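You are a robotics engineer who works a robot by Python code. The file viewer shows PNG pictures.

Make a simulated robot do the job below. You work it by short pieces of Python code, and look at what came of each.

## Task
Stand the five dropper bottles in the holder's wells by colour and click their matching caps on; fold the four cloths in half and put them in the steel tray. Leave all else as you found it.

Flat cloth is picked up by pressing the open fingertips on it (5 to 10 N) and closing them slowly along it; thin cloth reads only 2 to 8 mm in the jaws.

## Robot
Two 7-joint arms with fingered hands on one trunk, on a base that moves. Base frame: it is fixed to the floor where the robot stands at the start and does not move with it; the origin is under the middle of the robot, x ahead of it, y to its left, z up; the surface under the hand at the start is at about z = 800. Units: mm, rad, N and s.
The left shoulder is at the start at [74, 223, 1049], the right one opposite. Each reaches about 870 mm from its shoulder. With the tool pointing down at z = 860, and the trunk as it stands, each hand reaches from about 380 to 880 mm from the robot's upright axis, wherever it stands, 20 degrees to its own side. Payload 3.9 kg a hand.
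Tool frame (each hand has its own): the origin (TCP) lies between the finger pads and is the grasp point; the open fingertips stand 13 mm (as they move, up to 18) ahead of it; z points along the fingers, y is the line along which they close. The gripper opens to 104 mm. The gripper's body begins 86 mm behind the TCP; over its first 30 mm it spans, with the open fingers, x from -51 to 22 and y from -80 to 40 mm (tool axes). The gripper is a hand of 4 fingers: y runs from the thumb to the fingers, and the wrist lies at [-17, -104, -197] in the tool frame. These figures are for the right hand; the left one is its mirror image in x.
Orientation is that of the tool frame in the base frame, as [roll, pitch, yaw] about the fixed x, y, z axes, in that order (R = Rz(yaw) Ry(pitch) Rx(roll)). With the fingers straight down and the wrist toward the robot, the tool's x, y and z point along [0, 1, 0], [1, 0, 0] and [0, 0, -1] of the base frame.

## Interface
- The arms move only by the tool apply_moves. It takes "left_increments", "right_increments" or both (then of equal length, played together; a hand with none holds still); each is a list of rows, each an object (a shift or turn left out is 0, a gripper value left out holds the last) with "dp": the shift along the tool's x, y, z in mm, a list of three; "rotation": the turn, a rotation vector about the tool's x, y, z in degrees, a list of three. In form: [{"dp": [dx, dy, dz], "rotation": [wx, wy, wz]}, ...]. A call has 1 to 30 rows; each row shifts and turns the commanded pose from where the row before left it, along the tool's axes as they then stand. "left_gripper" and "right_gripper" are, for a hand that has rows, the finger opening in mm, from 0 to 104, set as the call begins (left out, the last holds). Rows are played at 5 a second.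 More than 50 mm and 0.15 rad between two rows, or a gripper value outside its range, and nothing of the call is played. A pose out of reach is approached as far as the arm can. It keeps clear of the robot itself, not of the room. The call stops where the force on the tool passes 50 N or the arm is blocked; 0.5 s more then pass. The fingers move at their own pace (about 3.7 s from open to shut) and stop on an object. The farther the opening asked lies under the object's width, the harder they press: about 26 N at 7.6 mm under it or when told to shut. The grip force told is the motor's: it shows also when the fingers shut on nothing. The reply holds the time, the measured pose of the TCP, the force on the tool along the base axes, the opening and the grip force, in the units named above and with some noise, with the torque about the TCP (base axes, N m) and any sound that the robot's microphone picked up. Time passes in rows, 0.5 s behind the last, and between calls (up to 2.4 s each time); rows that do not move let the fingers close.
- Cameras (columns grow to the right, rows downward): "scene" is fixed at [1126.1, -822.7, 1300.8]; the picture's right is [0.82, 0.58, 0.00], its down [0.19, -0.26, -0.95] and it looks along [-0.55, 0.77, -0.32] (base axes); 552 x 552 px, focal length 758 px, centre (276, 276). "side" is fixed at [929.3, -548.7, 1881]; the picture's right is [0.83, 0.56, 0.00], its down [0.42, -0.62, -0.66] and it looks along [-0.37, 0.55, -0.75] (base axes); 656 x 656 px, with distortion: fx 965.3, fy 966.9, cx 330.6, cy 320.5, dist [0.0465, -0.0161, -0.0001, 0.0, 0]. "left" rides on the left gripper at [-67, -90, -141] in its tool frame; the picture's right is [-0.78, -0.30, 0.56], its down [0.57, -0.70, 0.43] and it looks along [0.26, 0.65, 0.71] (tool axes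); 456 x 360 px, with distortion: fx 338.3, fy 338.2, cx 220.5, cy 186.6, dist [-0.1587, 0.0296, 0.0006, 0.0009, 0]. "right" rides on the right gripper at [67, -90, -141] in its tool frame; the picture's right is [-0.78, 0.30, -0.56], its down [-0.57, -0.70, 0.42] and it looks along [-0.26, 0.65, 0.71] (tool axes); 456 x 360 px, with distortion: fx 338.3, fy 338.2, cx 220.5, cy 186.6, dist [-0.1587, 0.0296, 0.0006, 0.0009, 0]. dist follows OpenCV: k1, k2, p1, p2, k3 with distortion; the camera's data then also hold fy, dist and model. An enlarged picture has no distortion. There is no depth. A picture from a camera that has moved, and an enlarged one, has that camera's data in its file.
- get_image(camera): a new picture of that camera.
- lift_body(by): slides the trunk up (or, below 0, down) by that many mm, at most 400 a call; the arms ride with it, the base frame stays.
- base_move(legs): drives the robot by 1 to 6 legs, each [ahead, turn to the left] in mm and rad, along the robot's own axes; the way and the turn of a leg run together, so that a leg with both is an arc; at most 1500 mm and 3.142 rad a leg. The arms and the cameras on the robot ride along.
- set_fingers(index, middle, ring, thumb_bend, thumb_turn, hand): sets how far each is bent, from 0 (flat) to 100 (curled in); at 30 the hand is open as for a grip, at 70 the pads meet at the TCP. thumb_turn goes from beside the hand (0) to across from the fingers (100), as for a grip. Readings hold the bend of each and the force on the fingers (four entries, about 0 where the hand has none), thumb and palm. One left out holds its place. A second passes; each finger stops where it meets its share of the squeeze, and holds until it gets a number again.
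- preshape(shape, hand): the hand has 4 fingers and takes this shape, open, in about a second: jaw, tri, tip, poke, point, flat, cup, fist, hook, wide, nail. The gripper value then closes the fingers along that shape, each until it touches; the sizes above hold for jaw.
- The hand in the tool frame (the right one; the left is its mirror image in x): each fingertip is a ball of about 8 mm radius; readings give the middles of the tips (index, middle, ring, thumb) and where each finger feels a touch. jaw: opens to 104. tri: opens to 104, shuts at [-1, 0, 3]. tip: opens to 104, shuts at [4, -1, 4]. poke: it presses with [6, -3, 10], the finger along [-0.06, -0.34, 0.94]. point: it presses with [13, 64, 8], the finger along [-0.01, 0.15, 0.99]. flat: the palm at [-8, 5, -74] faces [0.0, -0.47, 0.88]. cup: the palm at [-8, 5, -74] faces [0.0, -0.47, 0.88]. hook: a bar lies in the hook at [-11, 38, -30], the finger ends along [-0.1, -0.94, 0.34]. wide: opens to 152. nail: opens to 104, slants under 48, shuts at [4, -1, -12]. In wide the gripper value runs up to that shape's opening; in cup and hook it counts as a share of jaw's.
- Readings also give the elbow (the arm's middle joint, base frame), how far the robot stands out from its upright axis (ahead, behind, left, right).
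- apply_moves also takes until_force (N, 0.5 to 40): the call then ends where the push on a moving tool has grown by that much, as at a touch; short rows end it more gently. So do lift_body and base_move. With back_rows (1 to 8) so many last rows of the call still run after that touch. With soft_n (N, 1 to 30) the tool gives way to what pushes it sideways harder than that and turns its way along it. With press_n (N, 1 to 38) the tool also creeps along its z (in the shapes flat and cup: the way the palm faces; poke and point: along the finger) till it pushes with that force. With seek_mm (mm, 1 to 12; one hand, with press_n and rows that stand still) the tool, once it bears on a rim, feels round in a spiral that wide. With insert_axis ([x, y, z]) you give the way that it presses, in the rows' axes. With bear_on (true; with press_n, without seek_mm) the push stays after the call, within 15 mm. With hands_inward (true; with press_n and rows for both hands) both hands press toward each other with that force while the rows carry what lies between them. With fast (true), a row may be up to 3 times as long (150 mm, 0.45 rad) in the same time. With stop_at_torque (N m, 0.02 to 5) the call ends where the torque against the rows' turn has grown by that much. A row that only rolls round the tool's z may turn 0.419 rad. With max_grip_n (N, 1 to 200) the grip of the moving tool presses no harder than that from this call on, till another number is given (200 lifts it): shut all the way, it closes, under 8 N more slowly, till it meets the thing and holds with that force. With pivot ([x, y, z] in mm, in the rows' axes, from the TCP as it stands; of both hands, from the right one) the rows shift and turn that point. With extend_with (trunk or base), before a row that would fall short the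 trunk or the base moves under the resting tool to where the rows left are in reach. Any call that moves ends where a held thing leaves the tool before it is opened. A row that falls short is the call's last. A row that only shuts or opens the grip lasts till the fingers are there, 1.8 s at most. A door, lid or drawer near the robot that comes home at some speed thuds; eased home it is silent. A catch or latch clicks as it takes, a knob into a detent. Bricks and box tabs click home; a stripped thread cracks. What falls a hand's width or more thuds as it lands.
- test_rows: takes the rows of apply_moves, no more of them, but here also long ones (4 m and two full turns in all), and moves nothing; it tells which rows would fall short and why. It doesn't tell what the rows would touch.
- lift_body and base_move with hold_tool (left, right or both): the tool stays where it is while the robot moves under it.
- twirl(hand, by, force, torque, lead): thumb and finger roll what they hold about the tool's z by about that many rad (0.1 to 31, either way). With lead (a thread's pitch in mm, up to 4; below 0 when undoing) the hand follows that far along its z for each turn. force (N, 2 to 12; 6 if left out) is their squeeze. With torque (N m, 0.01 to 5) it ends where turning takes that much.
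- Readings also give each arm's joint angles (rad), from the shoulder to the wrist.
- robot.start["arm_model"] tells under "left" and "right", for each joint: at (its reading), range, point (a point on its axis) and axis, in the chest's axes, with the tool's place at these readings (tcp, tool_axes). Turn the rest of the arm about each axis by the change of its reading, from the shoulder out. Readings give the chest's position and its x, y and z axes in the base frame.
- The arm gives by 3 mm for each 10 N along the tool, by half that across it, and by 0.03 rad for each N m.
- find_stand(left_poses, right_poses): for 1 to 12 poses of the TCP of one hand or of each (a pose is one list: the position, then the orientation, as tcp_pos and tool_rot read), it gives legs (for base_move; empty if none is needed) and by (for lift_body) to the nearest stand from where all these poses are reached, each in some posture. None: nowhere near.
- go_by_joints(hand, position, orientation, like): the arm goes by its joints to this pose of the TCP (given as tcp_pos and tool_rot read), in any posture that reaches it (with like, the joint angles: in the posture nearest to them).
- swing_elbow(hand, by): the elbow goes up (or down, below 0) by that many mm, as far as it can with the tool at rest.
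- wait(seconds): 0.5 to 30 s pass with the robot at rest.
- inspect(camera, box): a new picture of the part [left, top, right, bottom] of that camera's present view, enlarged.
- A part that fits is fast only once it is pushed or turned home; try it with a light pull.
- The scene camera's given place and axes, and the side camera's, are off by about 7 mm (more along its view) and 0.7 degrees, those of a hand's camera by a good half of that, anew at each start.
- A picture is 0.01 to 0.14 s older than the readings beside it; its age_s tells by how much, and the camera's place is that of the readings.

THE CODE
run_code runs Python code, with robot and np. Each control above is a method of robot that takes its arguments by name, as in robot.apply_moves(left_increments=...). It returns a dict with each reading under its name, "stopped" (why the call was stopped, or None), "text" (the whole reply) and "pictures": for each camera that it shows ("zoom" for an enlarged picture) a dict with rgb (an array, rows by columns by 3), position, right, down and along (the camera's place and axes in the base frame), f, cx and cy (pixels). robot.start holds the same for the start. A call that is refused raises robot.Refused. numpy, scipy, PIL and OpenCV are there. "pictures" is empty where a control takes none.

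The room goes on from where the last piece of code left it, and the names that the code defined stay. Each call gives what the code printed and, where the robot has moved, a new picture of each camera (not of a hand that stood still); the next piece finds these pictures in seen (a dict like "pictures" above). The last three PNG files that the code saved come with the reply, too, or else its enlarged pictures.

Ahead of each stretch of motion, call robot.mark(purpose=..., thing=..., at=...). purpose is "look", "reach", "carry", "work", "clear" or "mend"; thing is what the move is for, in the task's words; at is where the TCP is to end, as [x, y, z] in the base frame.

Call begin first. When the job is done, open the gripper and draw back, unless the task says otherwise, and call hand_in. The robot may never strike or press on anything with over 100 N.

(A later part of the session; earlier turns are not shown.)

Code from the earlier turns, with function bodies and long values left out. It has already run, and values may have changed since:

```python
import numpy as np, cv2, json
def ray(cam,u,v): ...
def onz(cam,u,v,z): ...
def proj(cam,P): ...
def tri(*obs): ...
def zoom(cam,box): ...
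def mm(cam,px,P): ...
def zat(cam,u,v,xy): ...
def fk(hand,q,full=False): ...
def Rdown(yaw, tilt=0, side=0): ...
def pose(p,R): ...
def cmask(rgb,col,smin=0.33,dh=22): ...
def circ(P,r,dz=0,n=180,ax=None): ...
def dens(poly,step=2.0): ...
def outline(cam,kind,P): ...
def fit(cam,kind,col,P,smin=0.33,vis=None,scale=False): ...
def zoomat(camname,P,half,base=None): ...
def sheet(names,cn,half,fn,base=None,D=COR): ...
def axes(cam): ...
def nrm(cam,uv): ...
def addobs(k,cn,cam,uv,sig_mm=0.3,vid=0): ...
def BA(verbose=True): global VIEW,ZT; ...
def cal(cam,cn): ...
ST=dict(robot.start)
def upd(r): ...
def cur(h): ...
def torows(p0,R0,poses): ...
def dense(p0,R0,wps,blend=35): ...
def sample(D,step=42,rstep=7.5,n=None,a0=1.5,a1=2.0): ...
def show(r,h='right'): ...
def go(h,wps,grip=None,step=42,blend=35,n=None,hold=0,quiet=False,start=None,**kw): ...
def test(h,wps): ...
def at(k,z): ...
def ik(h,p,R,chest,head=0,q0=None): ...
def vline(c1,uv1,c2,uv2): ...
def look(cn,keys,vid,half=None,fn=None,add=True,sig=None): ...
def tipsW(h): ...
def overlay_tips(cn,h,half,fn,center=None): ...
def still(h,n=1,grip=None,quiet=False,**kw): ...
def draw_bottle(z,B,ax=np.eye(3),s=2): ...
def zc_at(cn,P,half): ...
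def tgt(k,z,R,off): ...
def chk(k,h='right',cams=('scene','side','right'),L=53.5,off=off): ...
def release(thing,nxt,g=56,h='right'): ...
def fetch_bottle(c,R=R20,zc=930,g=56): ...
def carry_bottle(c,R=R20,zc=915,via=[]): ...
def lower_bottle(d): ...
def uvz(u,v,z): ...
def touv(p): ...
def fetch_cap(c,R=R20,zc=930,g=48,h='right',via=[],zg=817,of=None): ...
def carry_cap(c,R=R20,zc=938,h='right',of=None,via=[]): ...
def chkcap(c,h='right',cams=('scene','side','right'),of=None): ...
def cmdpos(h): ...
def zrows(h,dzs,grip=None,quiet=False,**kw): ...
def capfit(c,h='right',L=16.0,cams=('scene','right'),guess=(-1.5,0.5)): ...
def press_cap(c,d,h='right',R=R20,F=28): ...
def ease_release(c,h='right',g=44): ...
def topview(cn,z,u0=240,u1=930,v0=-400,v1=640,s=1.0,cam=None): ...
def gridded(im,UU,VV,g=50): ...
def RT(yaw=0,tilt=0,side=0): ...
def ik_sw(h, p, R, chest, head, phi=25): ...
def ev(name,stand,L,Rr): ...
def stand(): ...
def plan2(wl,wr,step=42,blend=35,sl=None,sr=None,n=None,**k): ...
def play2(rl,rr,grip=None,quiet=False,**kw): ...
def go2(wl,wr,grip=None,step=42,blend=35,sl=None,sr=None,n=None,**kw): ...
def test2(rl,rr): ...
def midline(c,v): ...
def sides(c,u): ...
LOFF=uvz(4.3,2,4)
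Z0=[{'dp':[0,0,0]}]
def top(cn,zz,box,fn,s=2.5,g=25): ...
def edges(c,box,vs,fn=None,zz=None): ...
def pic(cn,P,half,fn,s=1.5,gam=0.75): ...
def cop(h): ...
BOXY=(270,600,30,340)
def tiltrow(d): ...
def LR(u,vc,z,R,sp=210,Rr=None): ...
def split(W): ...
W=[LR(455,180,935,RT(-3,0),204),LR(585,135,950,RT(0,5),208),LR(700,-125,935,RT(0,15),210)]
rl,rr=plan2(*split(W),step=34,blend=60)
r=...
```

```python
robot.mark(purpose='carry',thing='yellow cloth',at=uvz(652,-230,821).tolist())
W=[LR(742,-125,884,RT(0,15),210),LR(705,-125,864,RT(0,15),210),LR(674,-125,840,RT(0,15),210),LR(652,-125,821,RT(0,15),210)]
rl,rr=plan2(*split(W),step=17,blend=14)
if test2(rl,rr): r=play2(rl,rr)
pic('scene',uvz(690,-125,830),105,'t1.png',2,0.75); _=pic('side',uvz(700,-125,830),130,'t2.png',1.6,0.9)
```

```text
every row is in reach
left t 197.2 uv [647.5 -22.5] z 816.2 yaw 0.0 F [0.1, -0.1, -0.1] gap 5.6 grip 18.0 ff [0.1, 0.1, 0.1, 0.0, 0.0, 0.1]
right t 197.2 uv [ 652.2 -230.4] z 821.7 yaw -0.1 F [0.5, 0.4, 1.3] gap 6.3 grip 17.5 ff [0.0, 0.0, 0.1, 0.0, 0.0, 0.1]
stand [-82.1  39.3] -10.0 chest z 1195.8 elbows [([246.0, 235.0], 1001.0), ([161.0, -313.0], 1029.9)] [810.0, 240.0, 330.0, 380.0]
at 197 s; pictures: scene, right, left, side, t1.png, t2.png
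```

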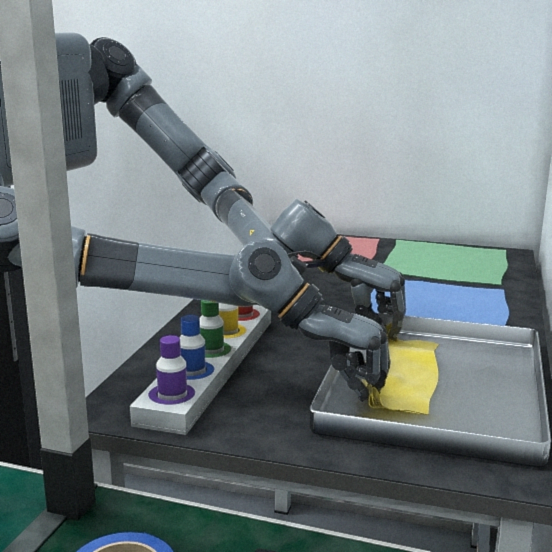

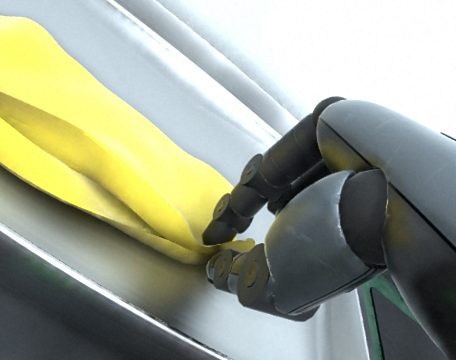

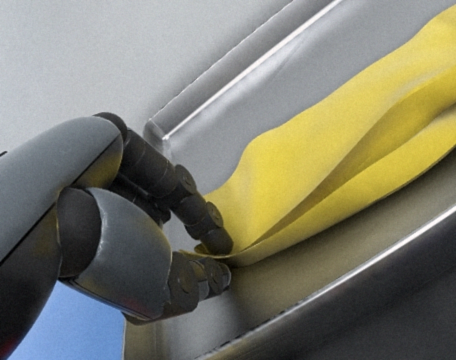

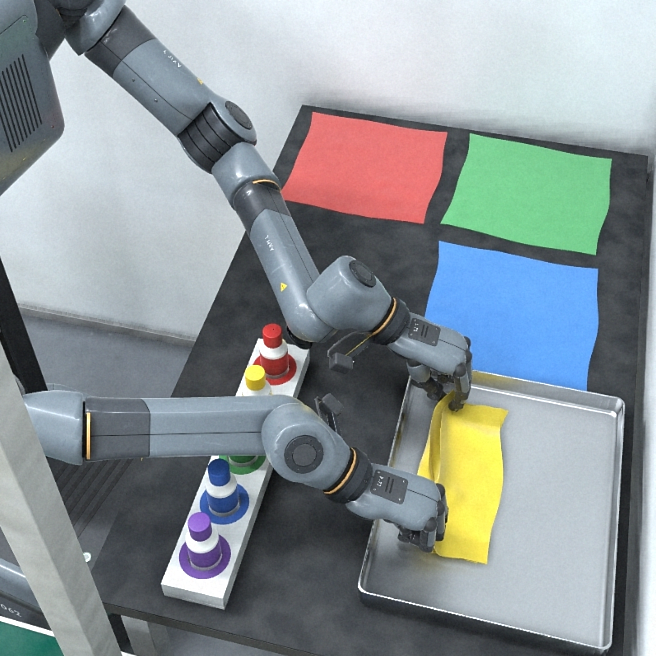

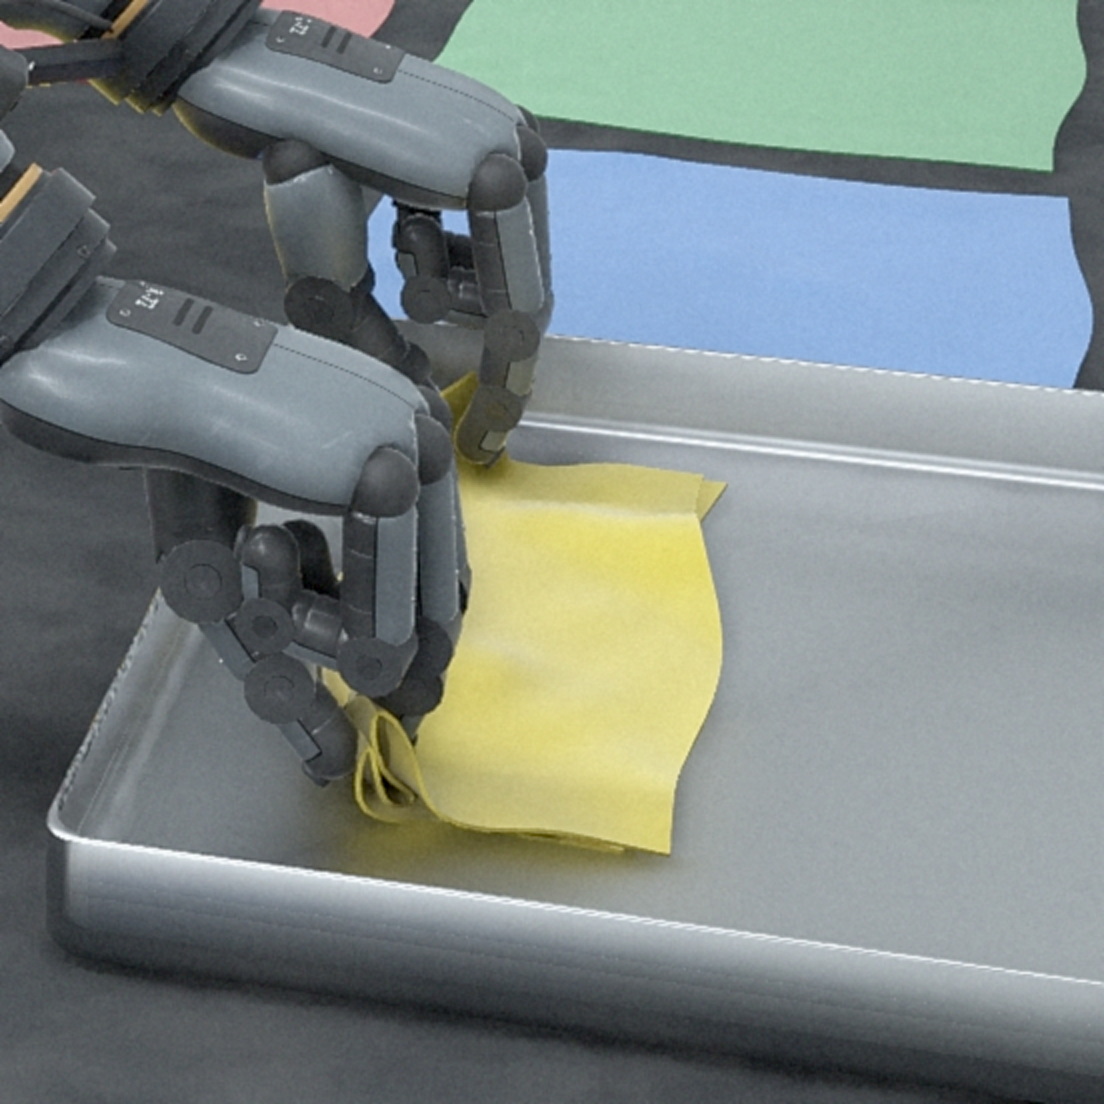

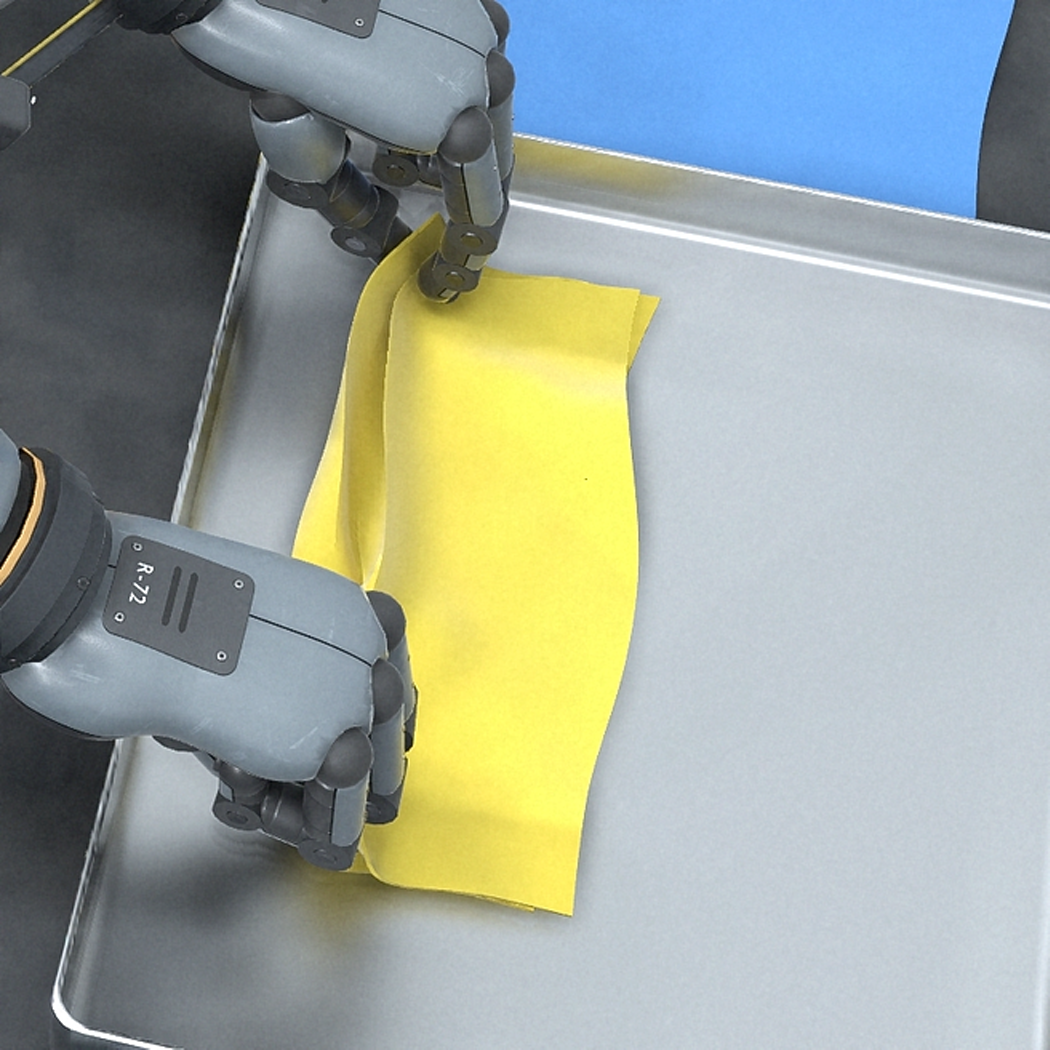

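```python
robot.mark(purpose='clear',thing='yellow cloth',at=uvz(630,-230,900).tolist())
r=play2(Z0,Z0,grip=22,quiet=True); print(ST['left_fingertips'],ST['right_fingertips'],r['stopped'])
pic('scene',uvz(690,-125,830),105,'t3.png',1.6,0.75)
W=[LR(648,-125,832,RT(0,13),210),LR(628,-125,848,RT(0,8),210),LR(620,-125,875,RT(0,4),210)]
rl,rr=plan2(*split(W),step=14,blend=10)
r=play2(rl,rr)
pic('scene',uvz(690,-125,830),105,'t1.png',2,0.75); _=pic('side',uvz(700,-125,830),130,'t2.png',1.6,0.9)
```

```text
[[-7.7, 18.7, 3.3], [10.8, -4.1, -45.7], [30.7, -7.0, -53.4], [0.8, -19.9, 2.5]] [[8.2, 18.2, 3.9], [-10.3, -3.1, -46.0], [-30.4, -7.0, -53.1], [-0.4, -19.7, 3.1]] None
left t 200.4 uv [616.2 -21.9] z 869.6 yaw -0.2 F [-0.2, 0.2, -0.1] gap 22.8 grip 0.1 ff [0.1, 0.1, 0.0, 0.1, 0.0, 0.1]
right t 200.4 uv [ 620.1 -229.5] z 873.7 yaw -0.0 F [0.3, 0.2, 0.1] gap 24.5 grip 0.0 ff [0.1, 0.0, 0.0, 0.0, 0.0, 0.0]
stand [-82.1  39.3] -10.0 chest z 1195.8 elbows [([255.0, 241.0], 1010.0), ([165.0, -343.0], 1060.1)] [790.0, 240.0, 340.0, 410.0]
at 200 s; pictures: scene, right, left, side, t3.png, t1.png, t2.png
```

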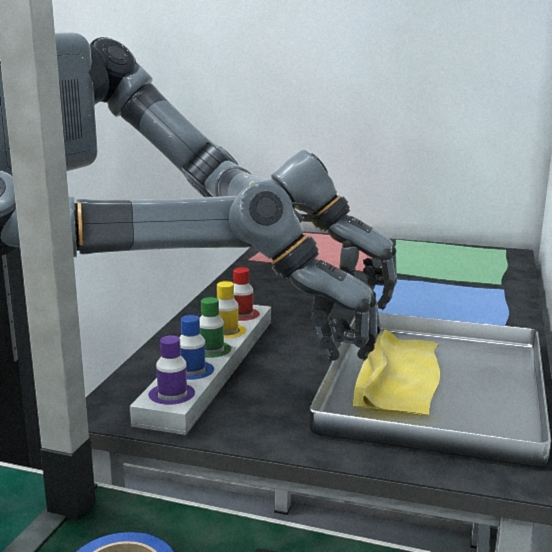

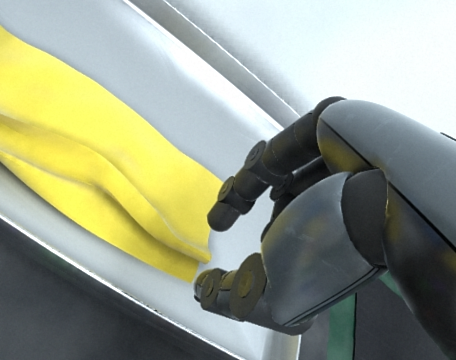

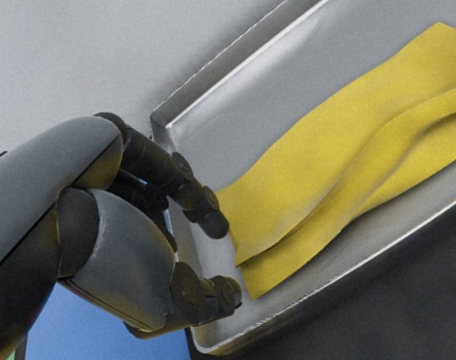

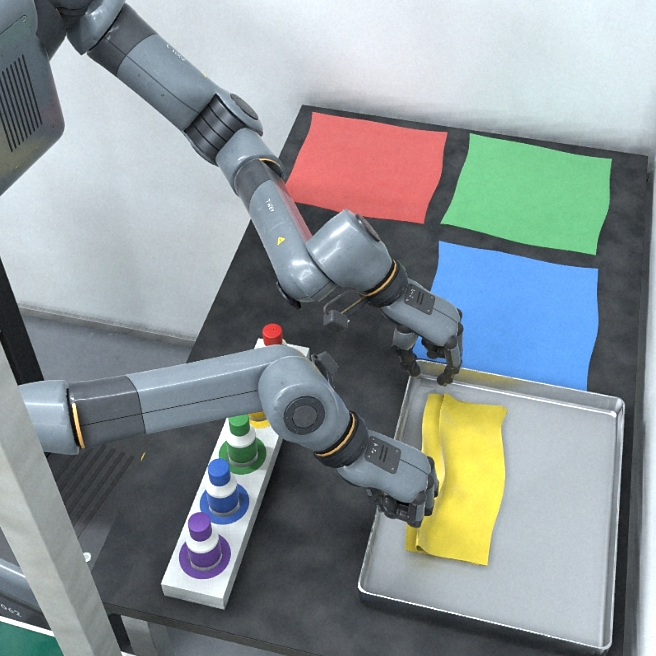

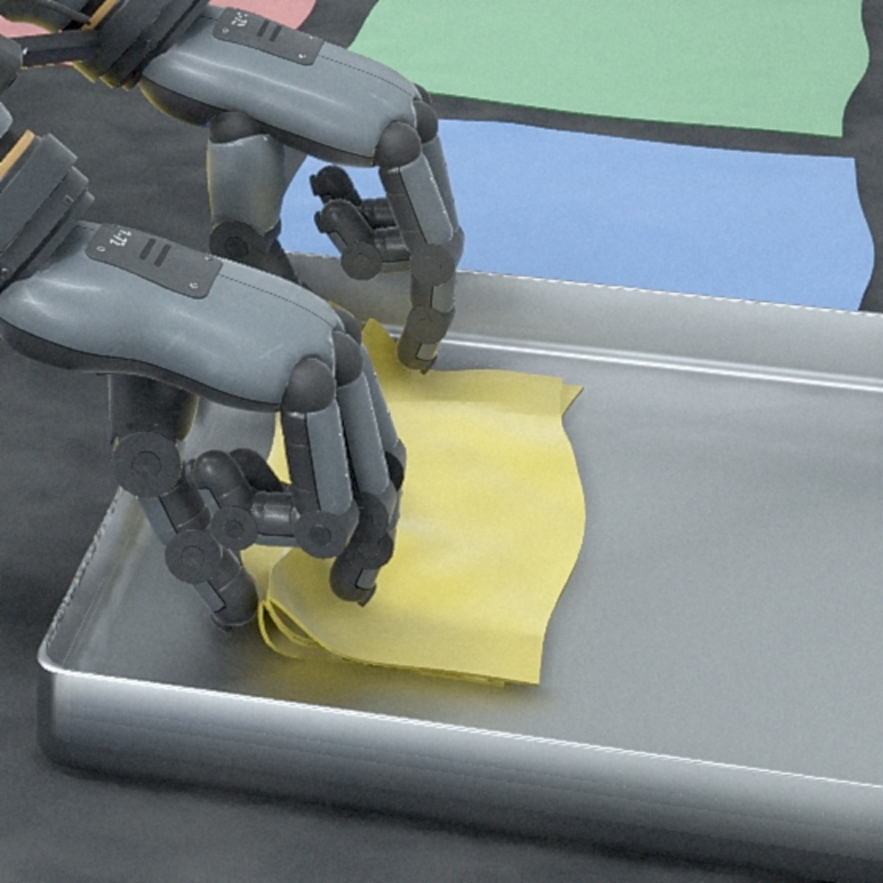

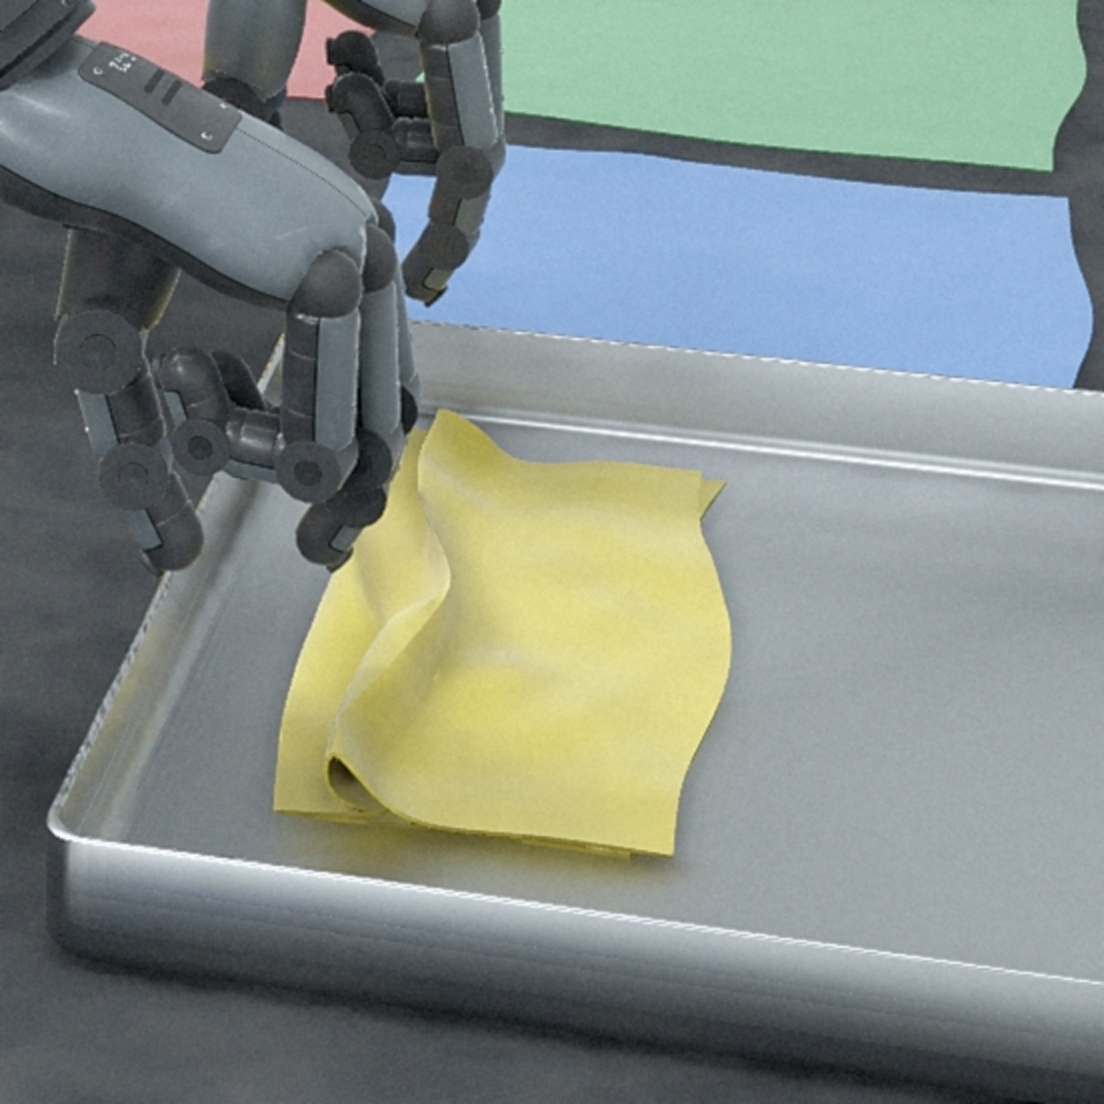

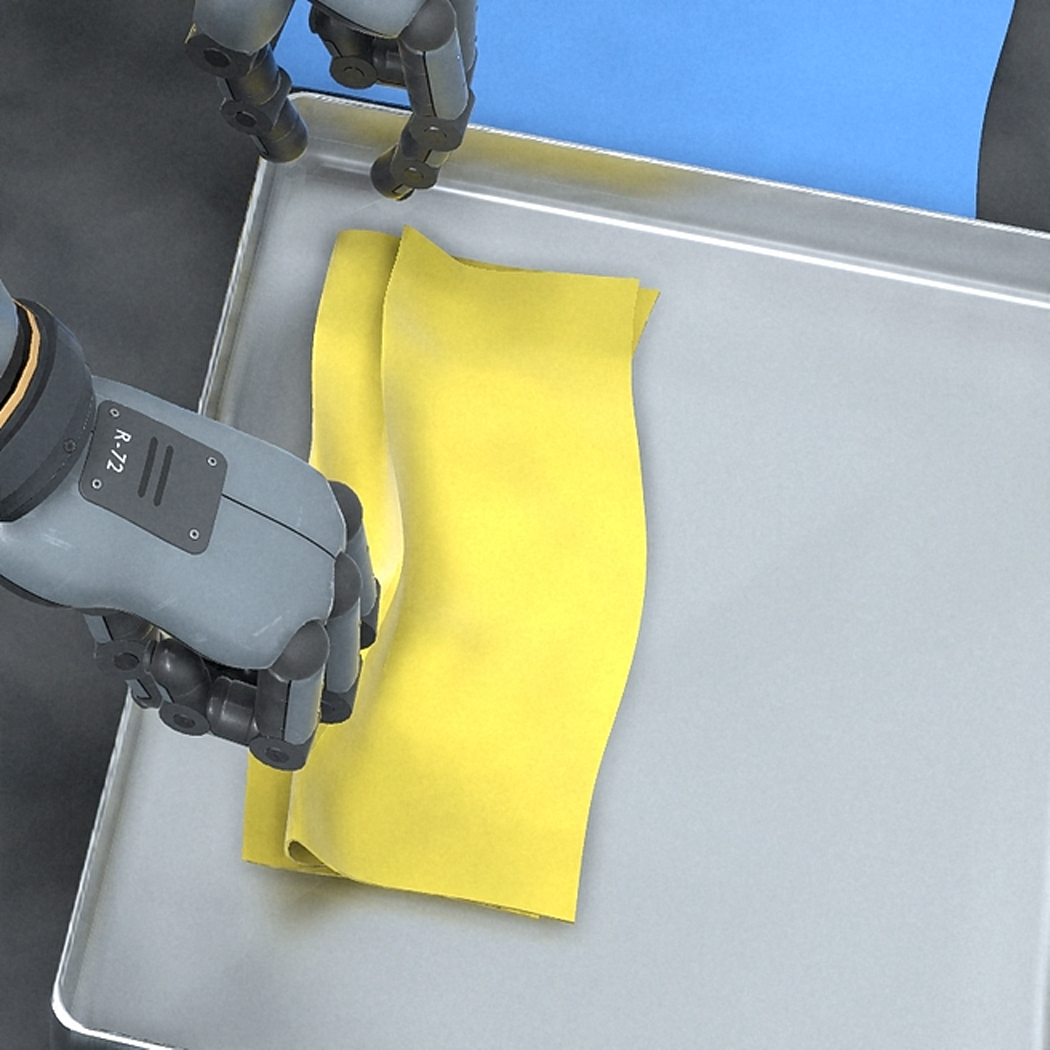

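```python
robot.mark(purpose='reach',thing='red cloth',at=uvz(422,353,813).tolist())
r=upd(robot.base_move(legs=[[0,np.radians(30)]])); show(r,'both'); stand()
print(touv(cur('left')[0]),touv(cur('right')[0]))
BOXT=(580,890,-335,40)
_=top('side',806,BOXT,'t1.png',s=2)
BOXR=(270,580,310,620)
edges('red',BOXR,(345,355,365,450,535,545,555,575),'t2.png')
```

```text
left t 202.7 tcp [402.6 506.1 869.5] yaw 49.7 z [0.05, 0.058, -0.997] F [-0.1, 0.1, -0.1] gap 22.8 grip 0.1 | stop: None
right t 202.7 tcp [564.4 374.9 873.7] yaw 50.0 z [0.051, 0.056, -0.997] F [0.2, 0.6, -0.2] gap 24.5 grip 0.0 | stop: None
stand [-84.7  35.6] 19.6 chest z 1195.8 elbows [([107.0, 385.0], 1010.0), ([320.0, -167.0], 1059.9)] [790.0, 240.0, 340.0, 410.0]
[551.4 337.9] [658.6 159.3]
[(345, 296.0, 382.0), (355, 297.5, 388.0), (365, 298.5, 394.0), (450, 301.0, 482.0), (535, 394.0, 422.5), (545, 395.0, 409.0), (555, 393.0, 415.5), None]
at 203 s; pictures: scene, right, left, side, t1.png, t2.png
```

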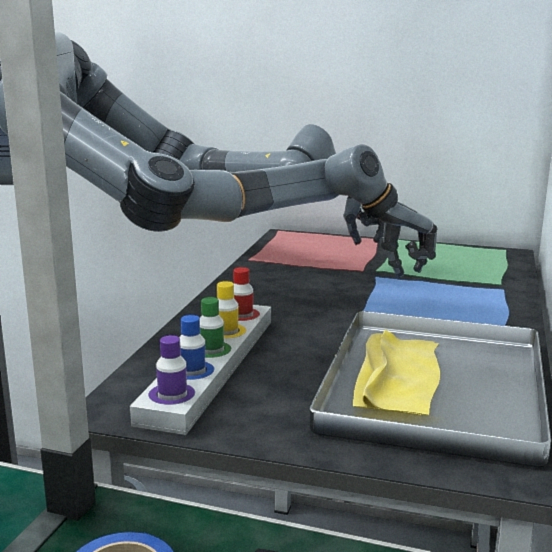

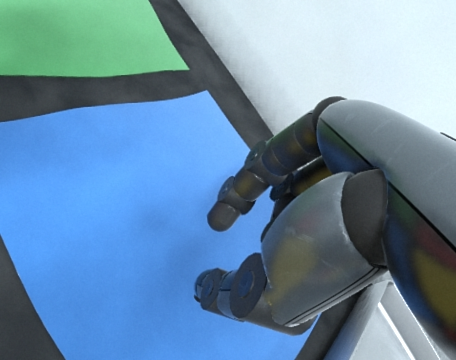

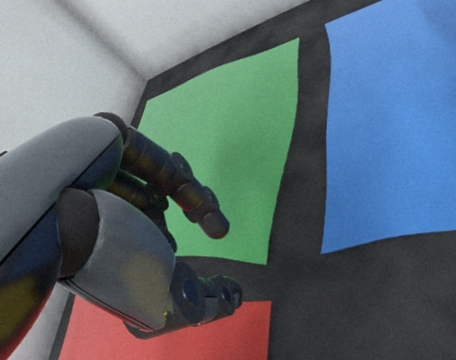

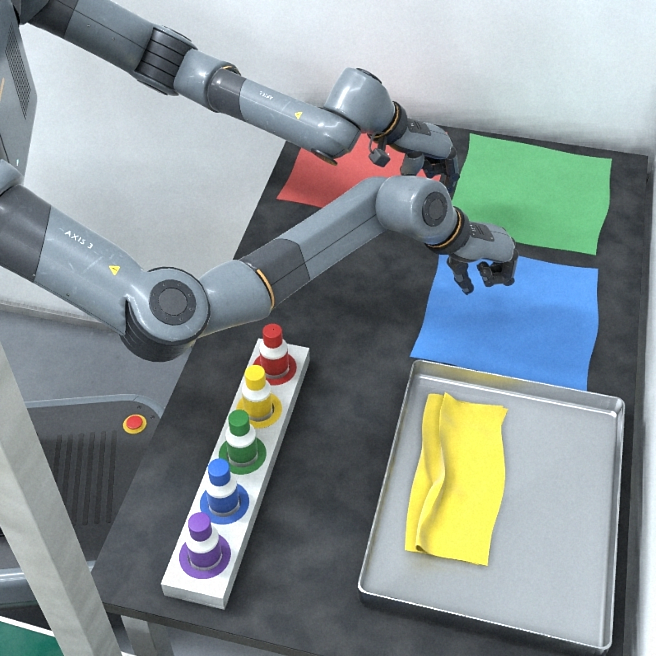

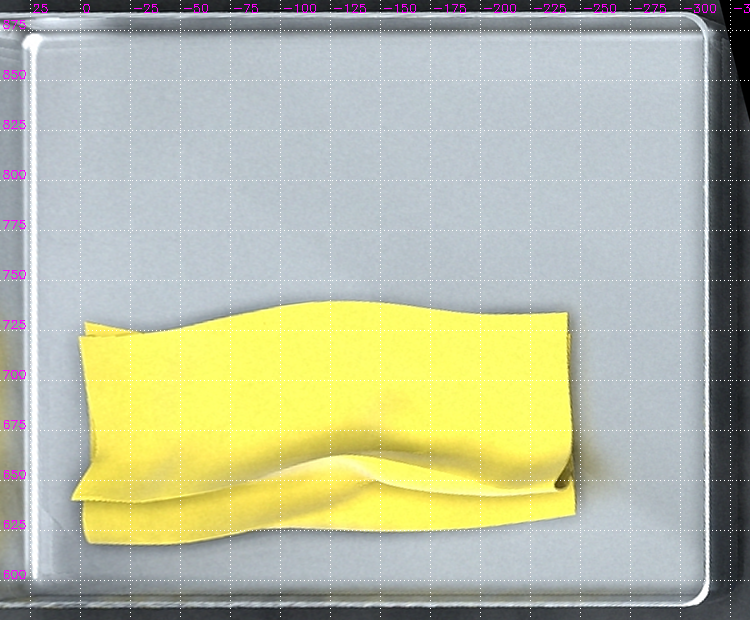

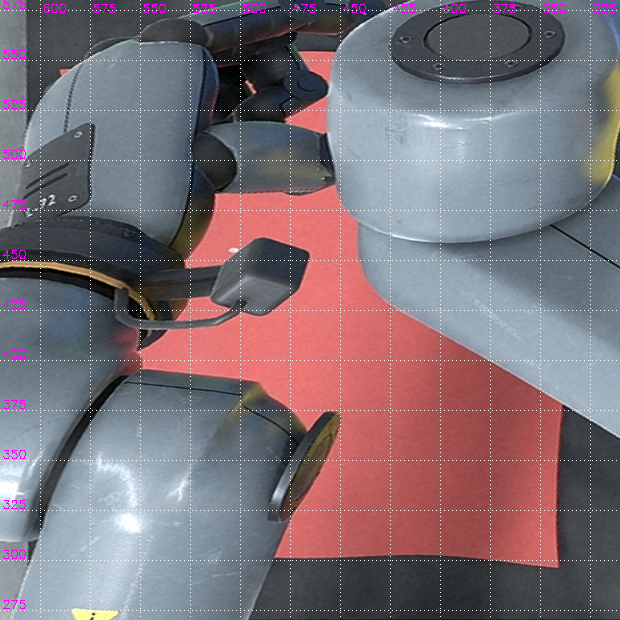

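```python
RL,RR=RT(7,-1.5),RT(4,-2.2)
Lp=uvz(424,544,818)-LOFF; Rp=uvz(421.5,354,817)
rl,rr=plan2([(Lp+uvz(18,-32,36),RT(11,0))],[(Rp+uvz(28,-30,38),RT(9,0))],step=38)
if test2(rl,rr): r=play2(rl,rr,grip=43)
_=pic('side',uvz(380,500,900),150,'t2.png',1.5,0.9)
```

```text
every row is in reach
left t 205.5 uv [438.6 508.7] z 849.7 yaw 10.9 F [0.1, -0.1, 0.2] gap 41.3 grip 0.0 ff [0.0, 0.1, 0.0, 0.0, 0.0, 0.0]
right t 205.5 uv [449.8 324.5] z 855.2 yaw 9.2 F [-0.1, 0.3, -0.1] gap 43.0 grip 0.0 ff [0.1, 0.0, 0.0, 0.0, 0.0, 0.0]
stand [-84.7  35.6] 19.6 chest z 1196.0 elbows [([-17.0, 492.0], 1019.0), ([268.0, -45.0], 1013.9)] [710.0, 240.0, 480.0, 290.0]
at 206 s; pictures: scene, right, left, side, t2.png
```

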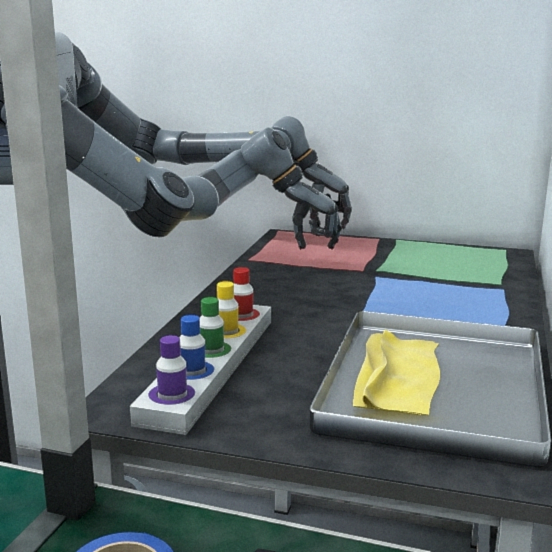

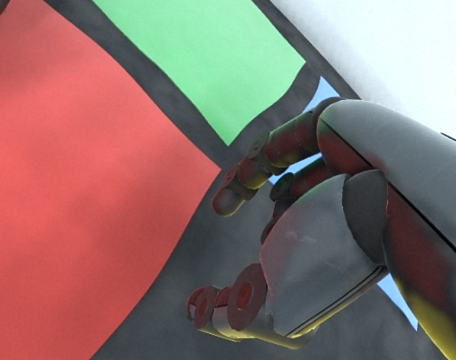

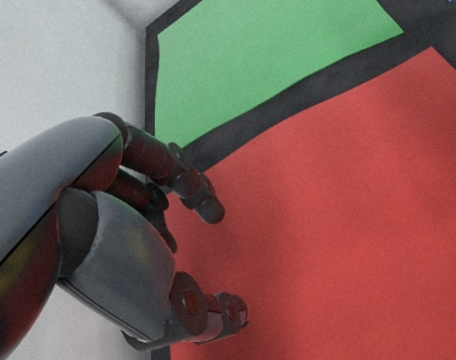

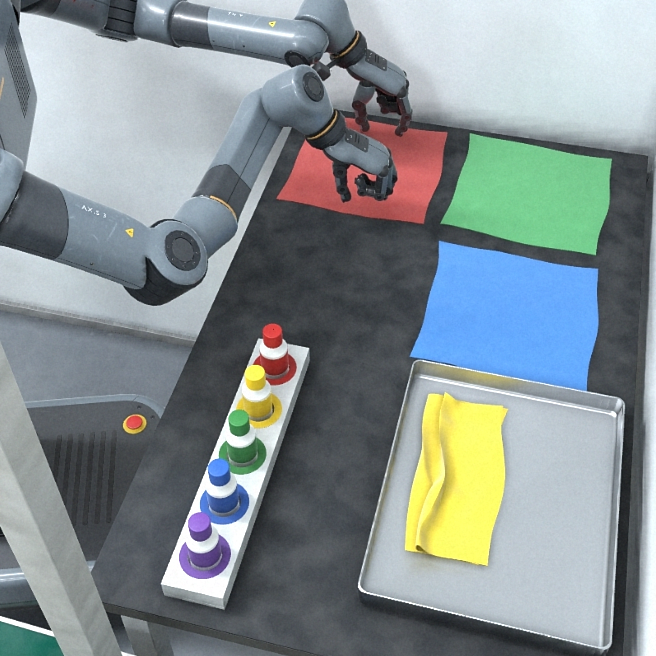

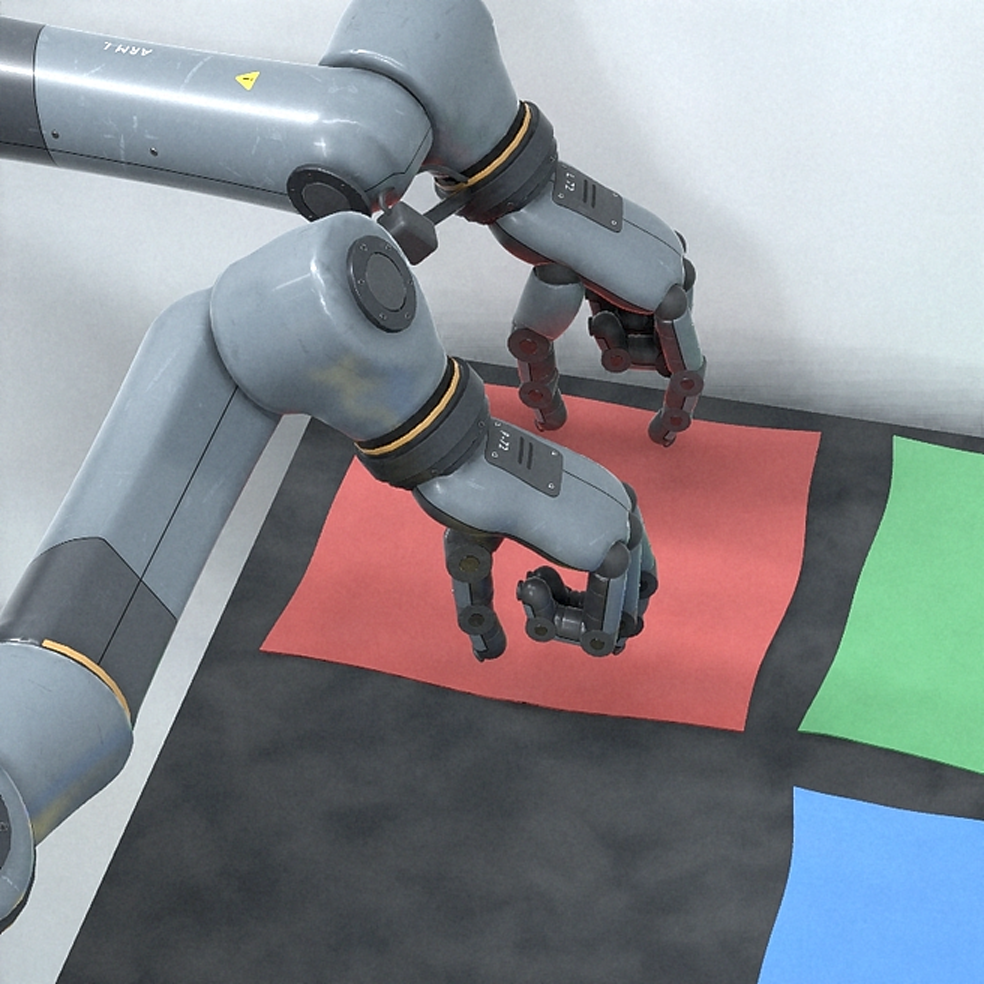

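```python
pr,Rr=cur('right'); W_=pr+Rr@np.array([-17,-104,-197])
za_=pic('side',W_,60,'t1.png',1.2,0.9); zb_=pic('scene',W_,55,'t2.png',1.4,0.8)
print(proj(za_,[W_+Rr@np.array([-d,0,0]) for d in (0,30,45,60,75)])*1.2, proj(zb_,[W_+Rr@np.array([-d,0,0]) for d in (0,30,45,60,75)])*1.4)
_=overlay_tips('side','left',55,'t3.png')
```

```text
[[398.7 393.8]
 [383.5 475.4]
 [375.6 517.1]
 [367.7 559.4]
 [359.7 602.3]] [[390.  390.6]
 [376.3 408.3]
 [369.2 417.4]
 [362.  426.6]
 [354.7 436.1]]
at 206 s; pictures: t1.png, t2.png, t3.png
```

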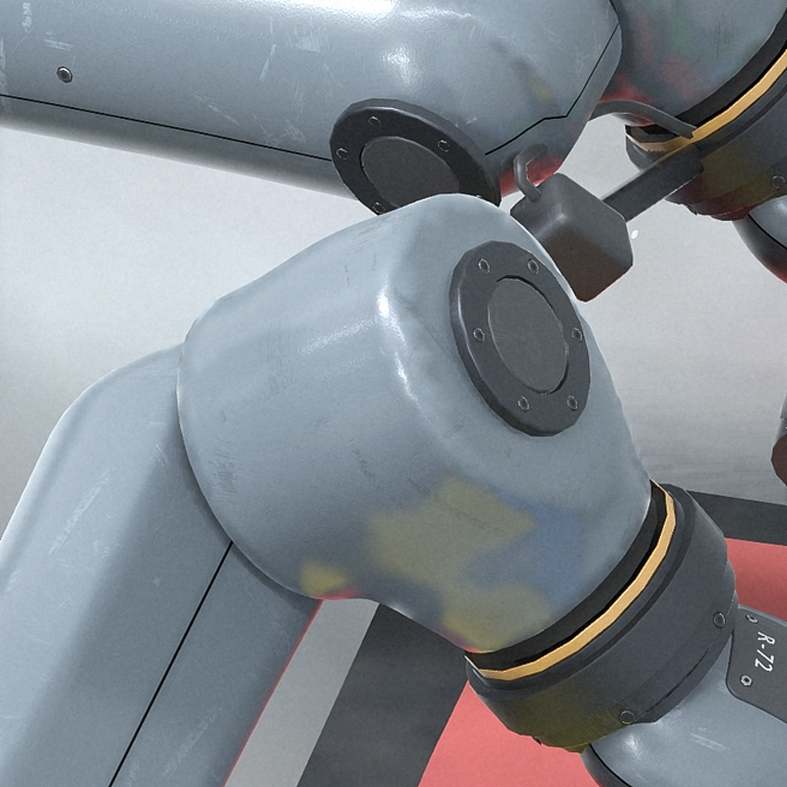

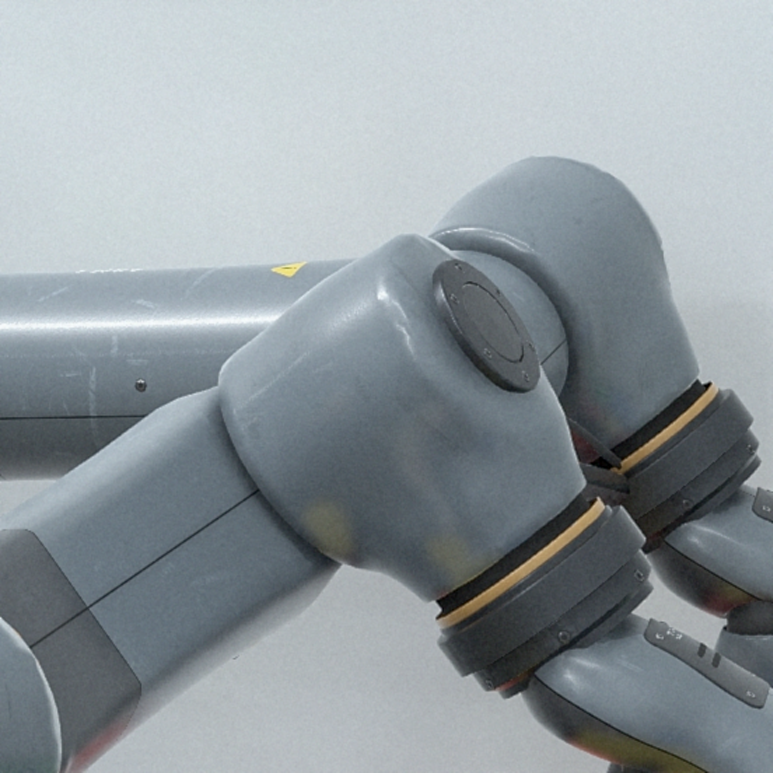

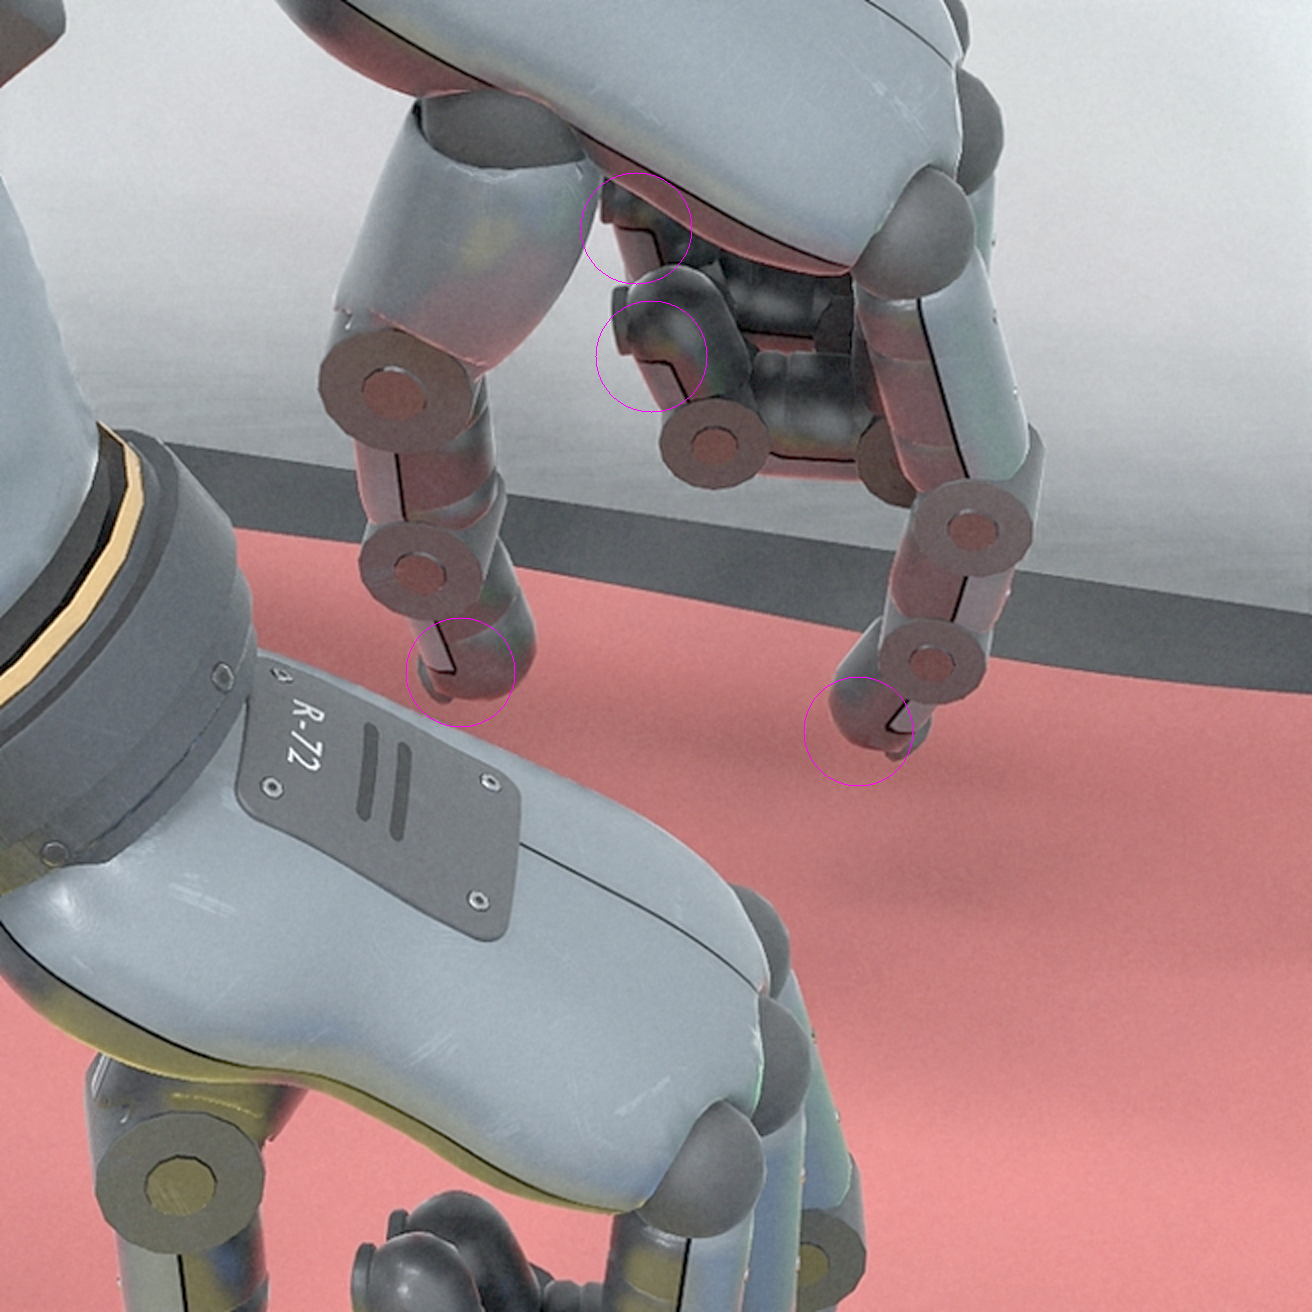

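```python
Lp=uvz(424.5,543,817)-LOFF; Rp=uvz(421.5,354,816)
rl,rr=plan2([(Lp+[0,0,12],RL),(Lp,RL)],[(Rp+[0,0,12],RR),(Rp,RR)],step=22,blend=10)
r=play2(rl,rr,quiet=True)
robot.mark(purpose='work',thing='red cloth',at=(Rp-[0,0,3]).tolist())
r=play2(Z0*4,Z0*4,press_n=10)
print(cop('left'),cop('right'),ST['left_fingertips'],ST['right_fingertips'])
edges('red',BOXR,(345,355,365,450,535,545,555,575),'t2.png')
```

```text
left t 208.3 uv [420.3 541.4] z 809.8 yaw 7.5 F [-0.8, 1.4, 10.2] gap 40.9 grip 0.0 ff [0.0, 0.1, 0.0, 0.0, 0.0, 0.1]
right t 208.3 uv [421. 354.] z 813.7 yaw 3.6 F [1.7, 0.2, 9.9] gap 43.4 grip 0.0 ff [0.1, 0.0, 0.1, 0.0, 0.0, 0.0]
stand [-84.7  35.6] 19.6 chest z 1195.4 elbows [([-28.0, 495.0], 1018.1), ([245.0, -8.0], 1014.1)] [700.0, 240.0, 490.0, 290.0]
28.9 29.4 [[-8.8, 27.0, 4.1], [10.8, -4.1, -45.7], [30.7, -7.0, -53.4], [-0.3, -29.9, 2.5]] [[8.8, 28.4, 3.9], [-10.3, -3.1, -46.0], [-30.4, -7.0, -53.1], [-0.3, -29.5, 3.5]]
[(345, 296.0, 548.5), (355, 297.0, 548.0), (365, 298.5, 547.5), (450, 301.5, 554.5), (535, 351.0, 548.5), (545, 345.0, 547.5), (555, 340.0, 547.0), (575, 328.5, 546.5)]
at 208 s; pictures: scene, right, left, side, t2.png
```

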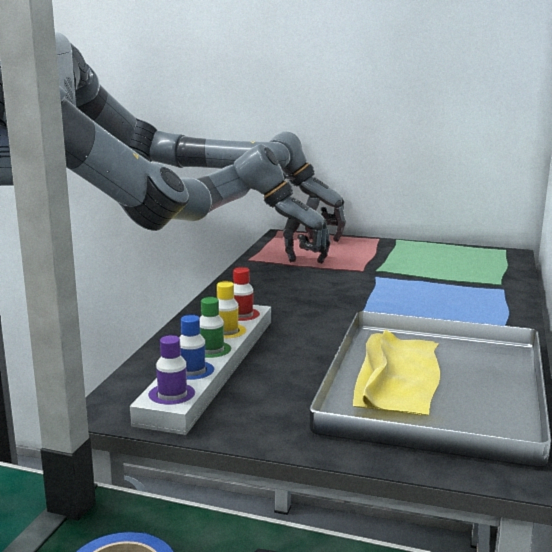

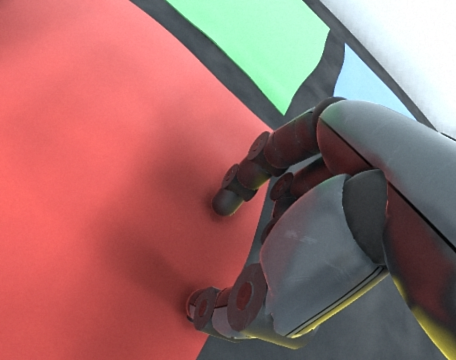

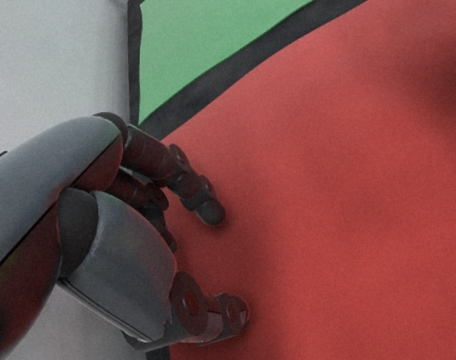

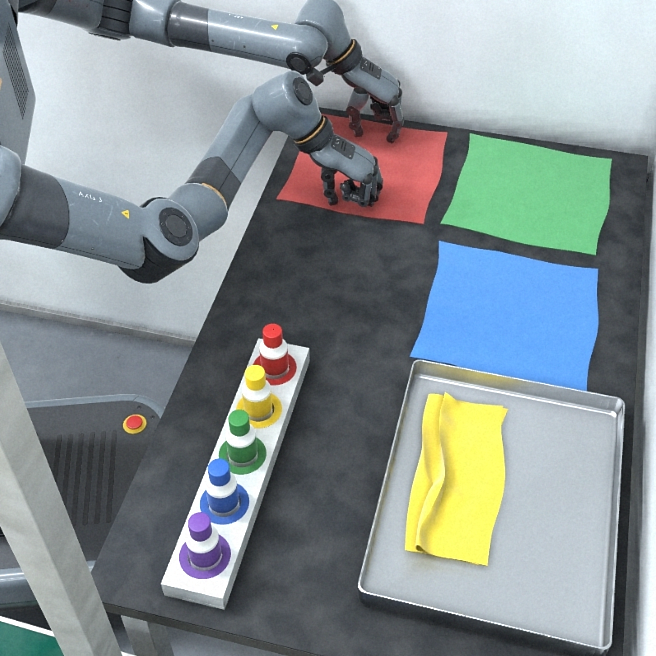

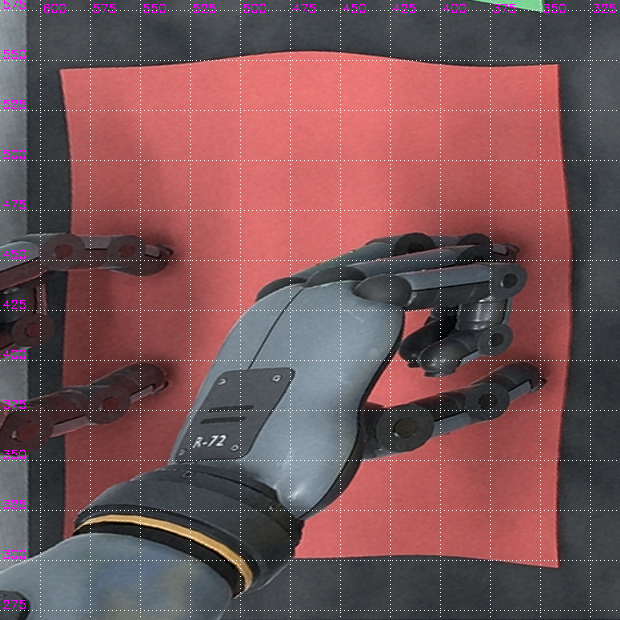

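```python
print(Z0)
print(cop('left'),cop('right'))
```

```text
[{'dp': [0, 0, 0]}]
28.9 29.4
at 208 s; pictures: none, as the robot has not moved
```

```python
robot.mark(purpose='reach',thing='red cloth',at=[float(x) for x in cur('right')[0]])
r=play2(tiltrow(0.9)+Z0*2,tiltrow(0.9)+Z0*2,press_n=10)
print(cop('left'),cop('right'))
print(tipsW('left').round(1),tipsW('right').round(1))
```

```text
left t 209.1 uv [419.9 541.4] z 809.3 yaw 7.1 F [-1.2, 1.3, 10.1] gap 42.3 grip 0.0 ff [0.1, 0.0, 0.0, 0.0, 1.2, 0.0]
right t 209.1 uv [420.9 353.9] z 813.4 yaw 3.6 F [2.1, 0.7, 9.4] gap 43.8 grip 0.1 ff [0.1, 0.0, 0.0, 0.0, 0.0, 0.0]
stand [-84.7  35.6] 19.6 chest z 1195.4 elbows [([-32.0, 495.0], 1017.0), ([245.0, -9.0], 1013.0)] [700.0, 240.0, 490.0, 290.0]
2.3 27.8
[[238.7 657.4 804.9]
 [200.8 660.1 855. ]
 [189.1 676.5 862.7]
 [182.9 638.5 806.8]] [[296.9 496.  809.3]
 [276.4 465.6 859.3]
 [281.  445.6 866.3]
 [247.5 464.4 810.2]]
at 209 s; pictures: scene, side
```

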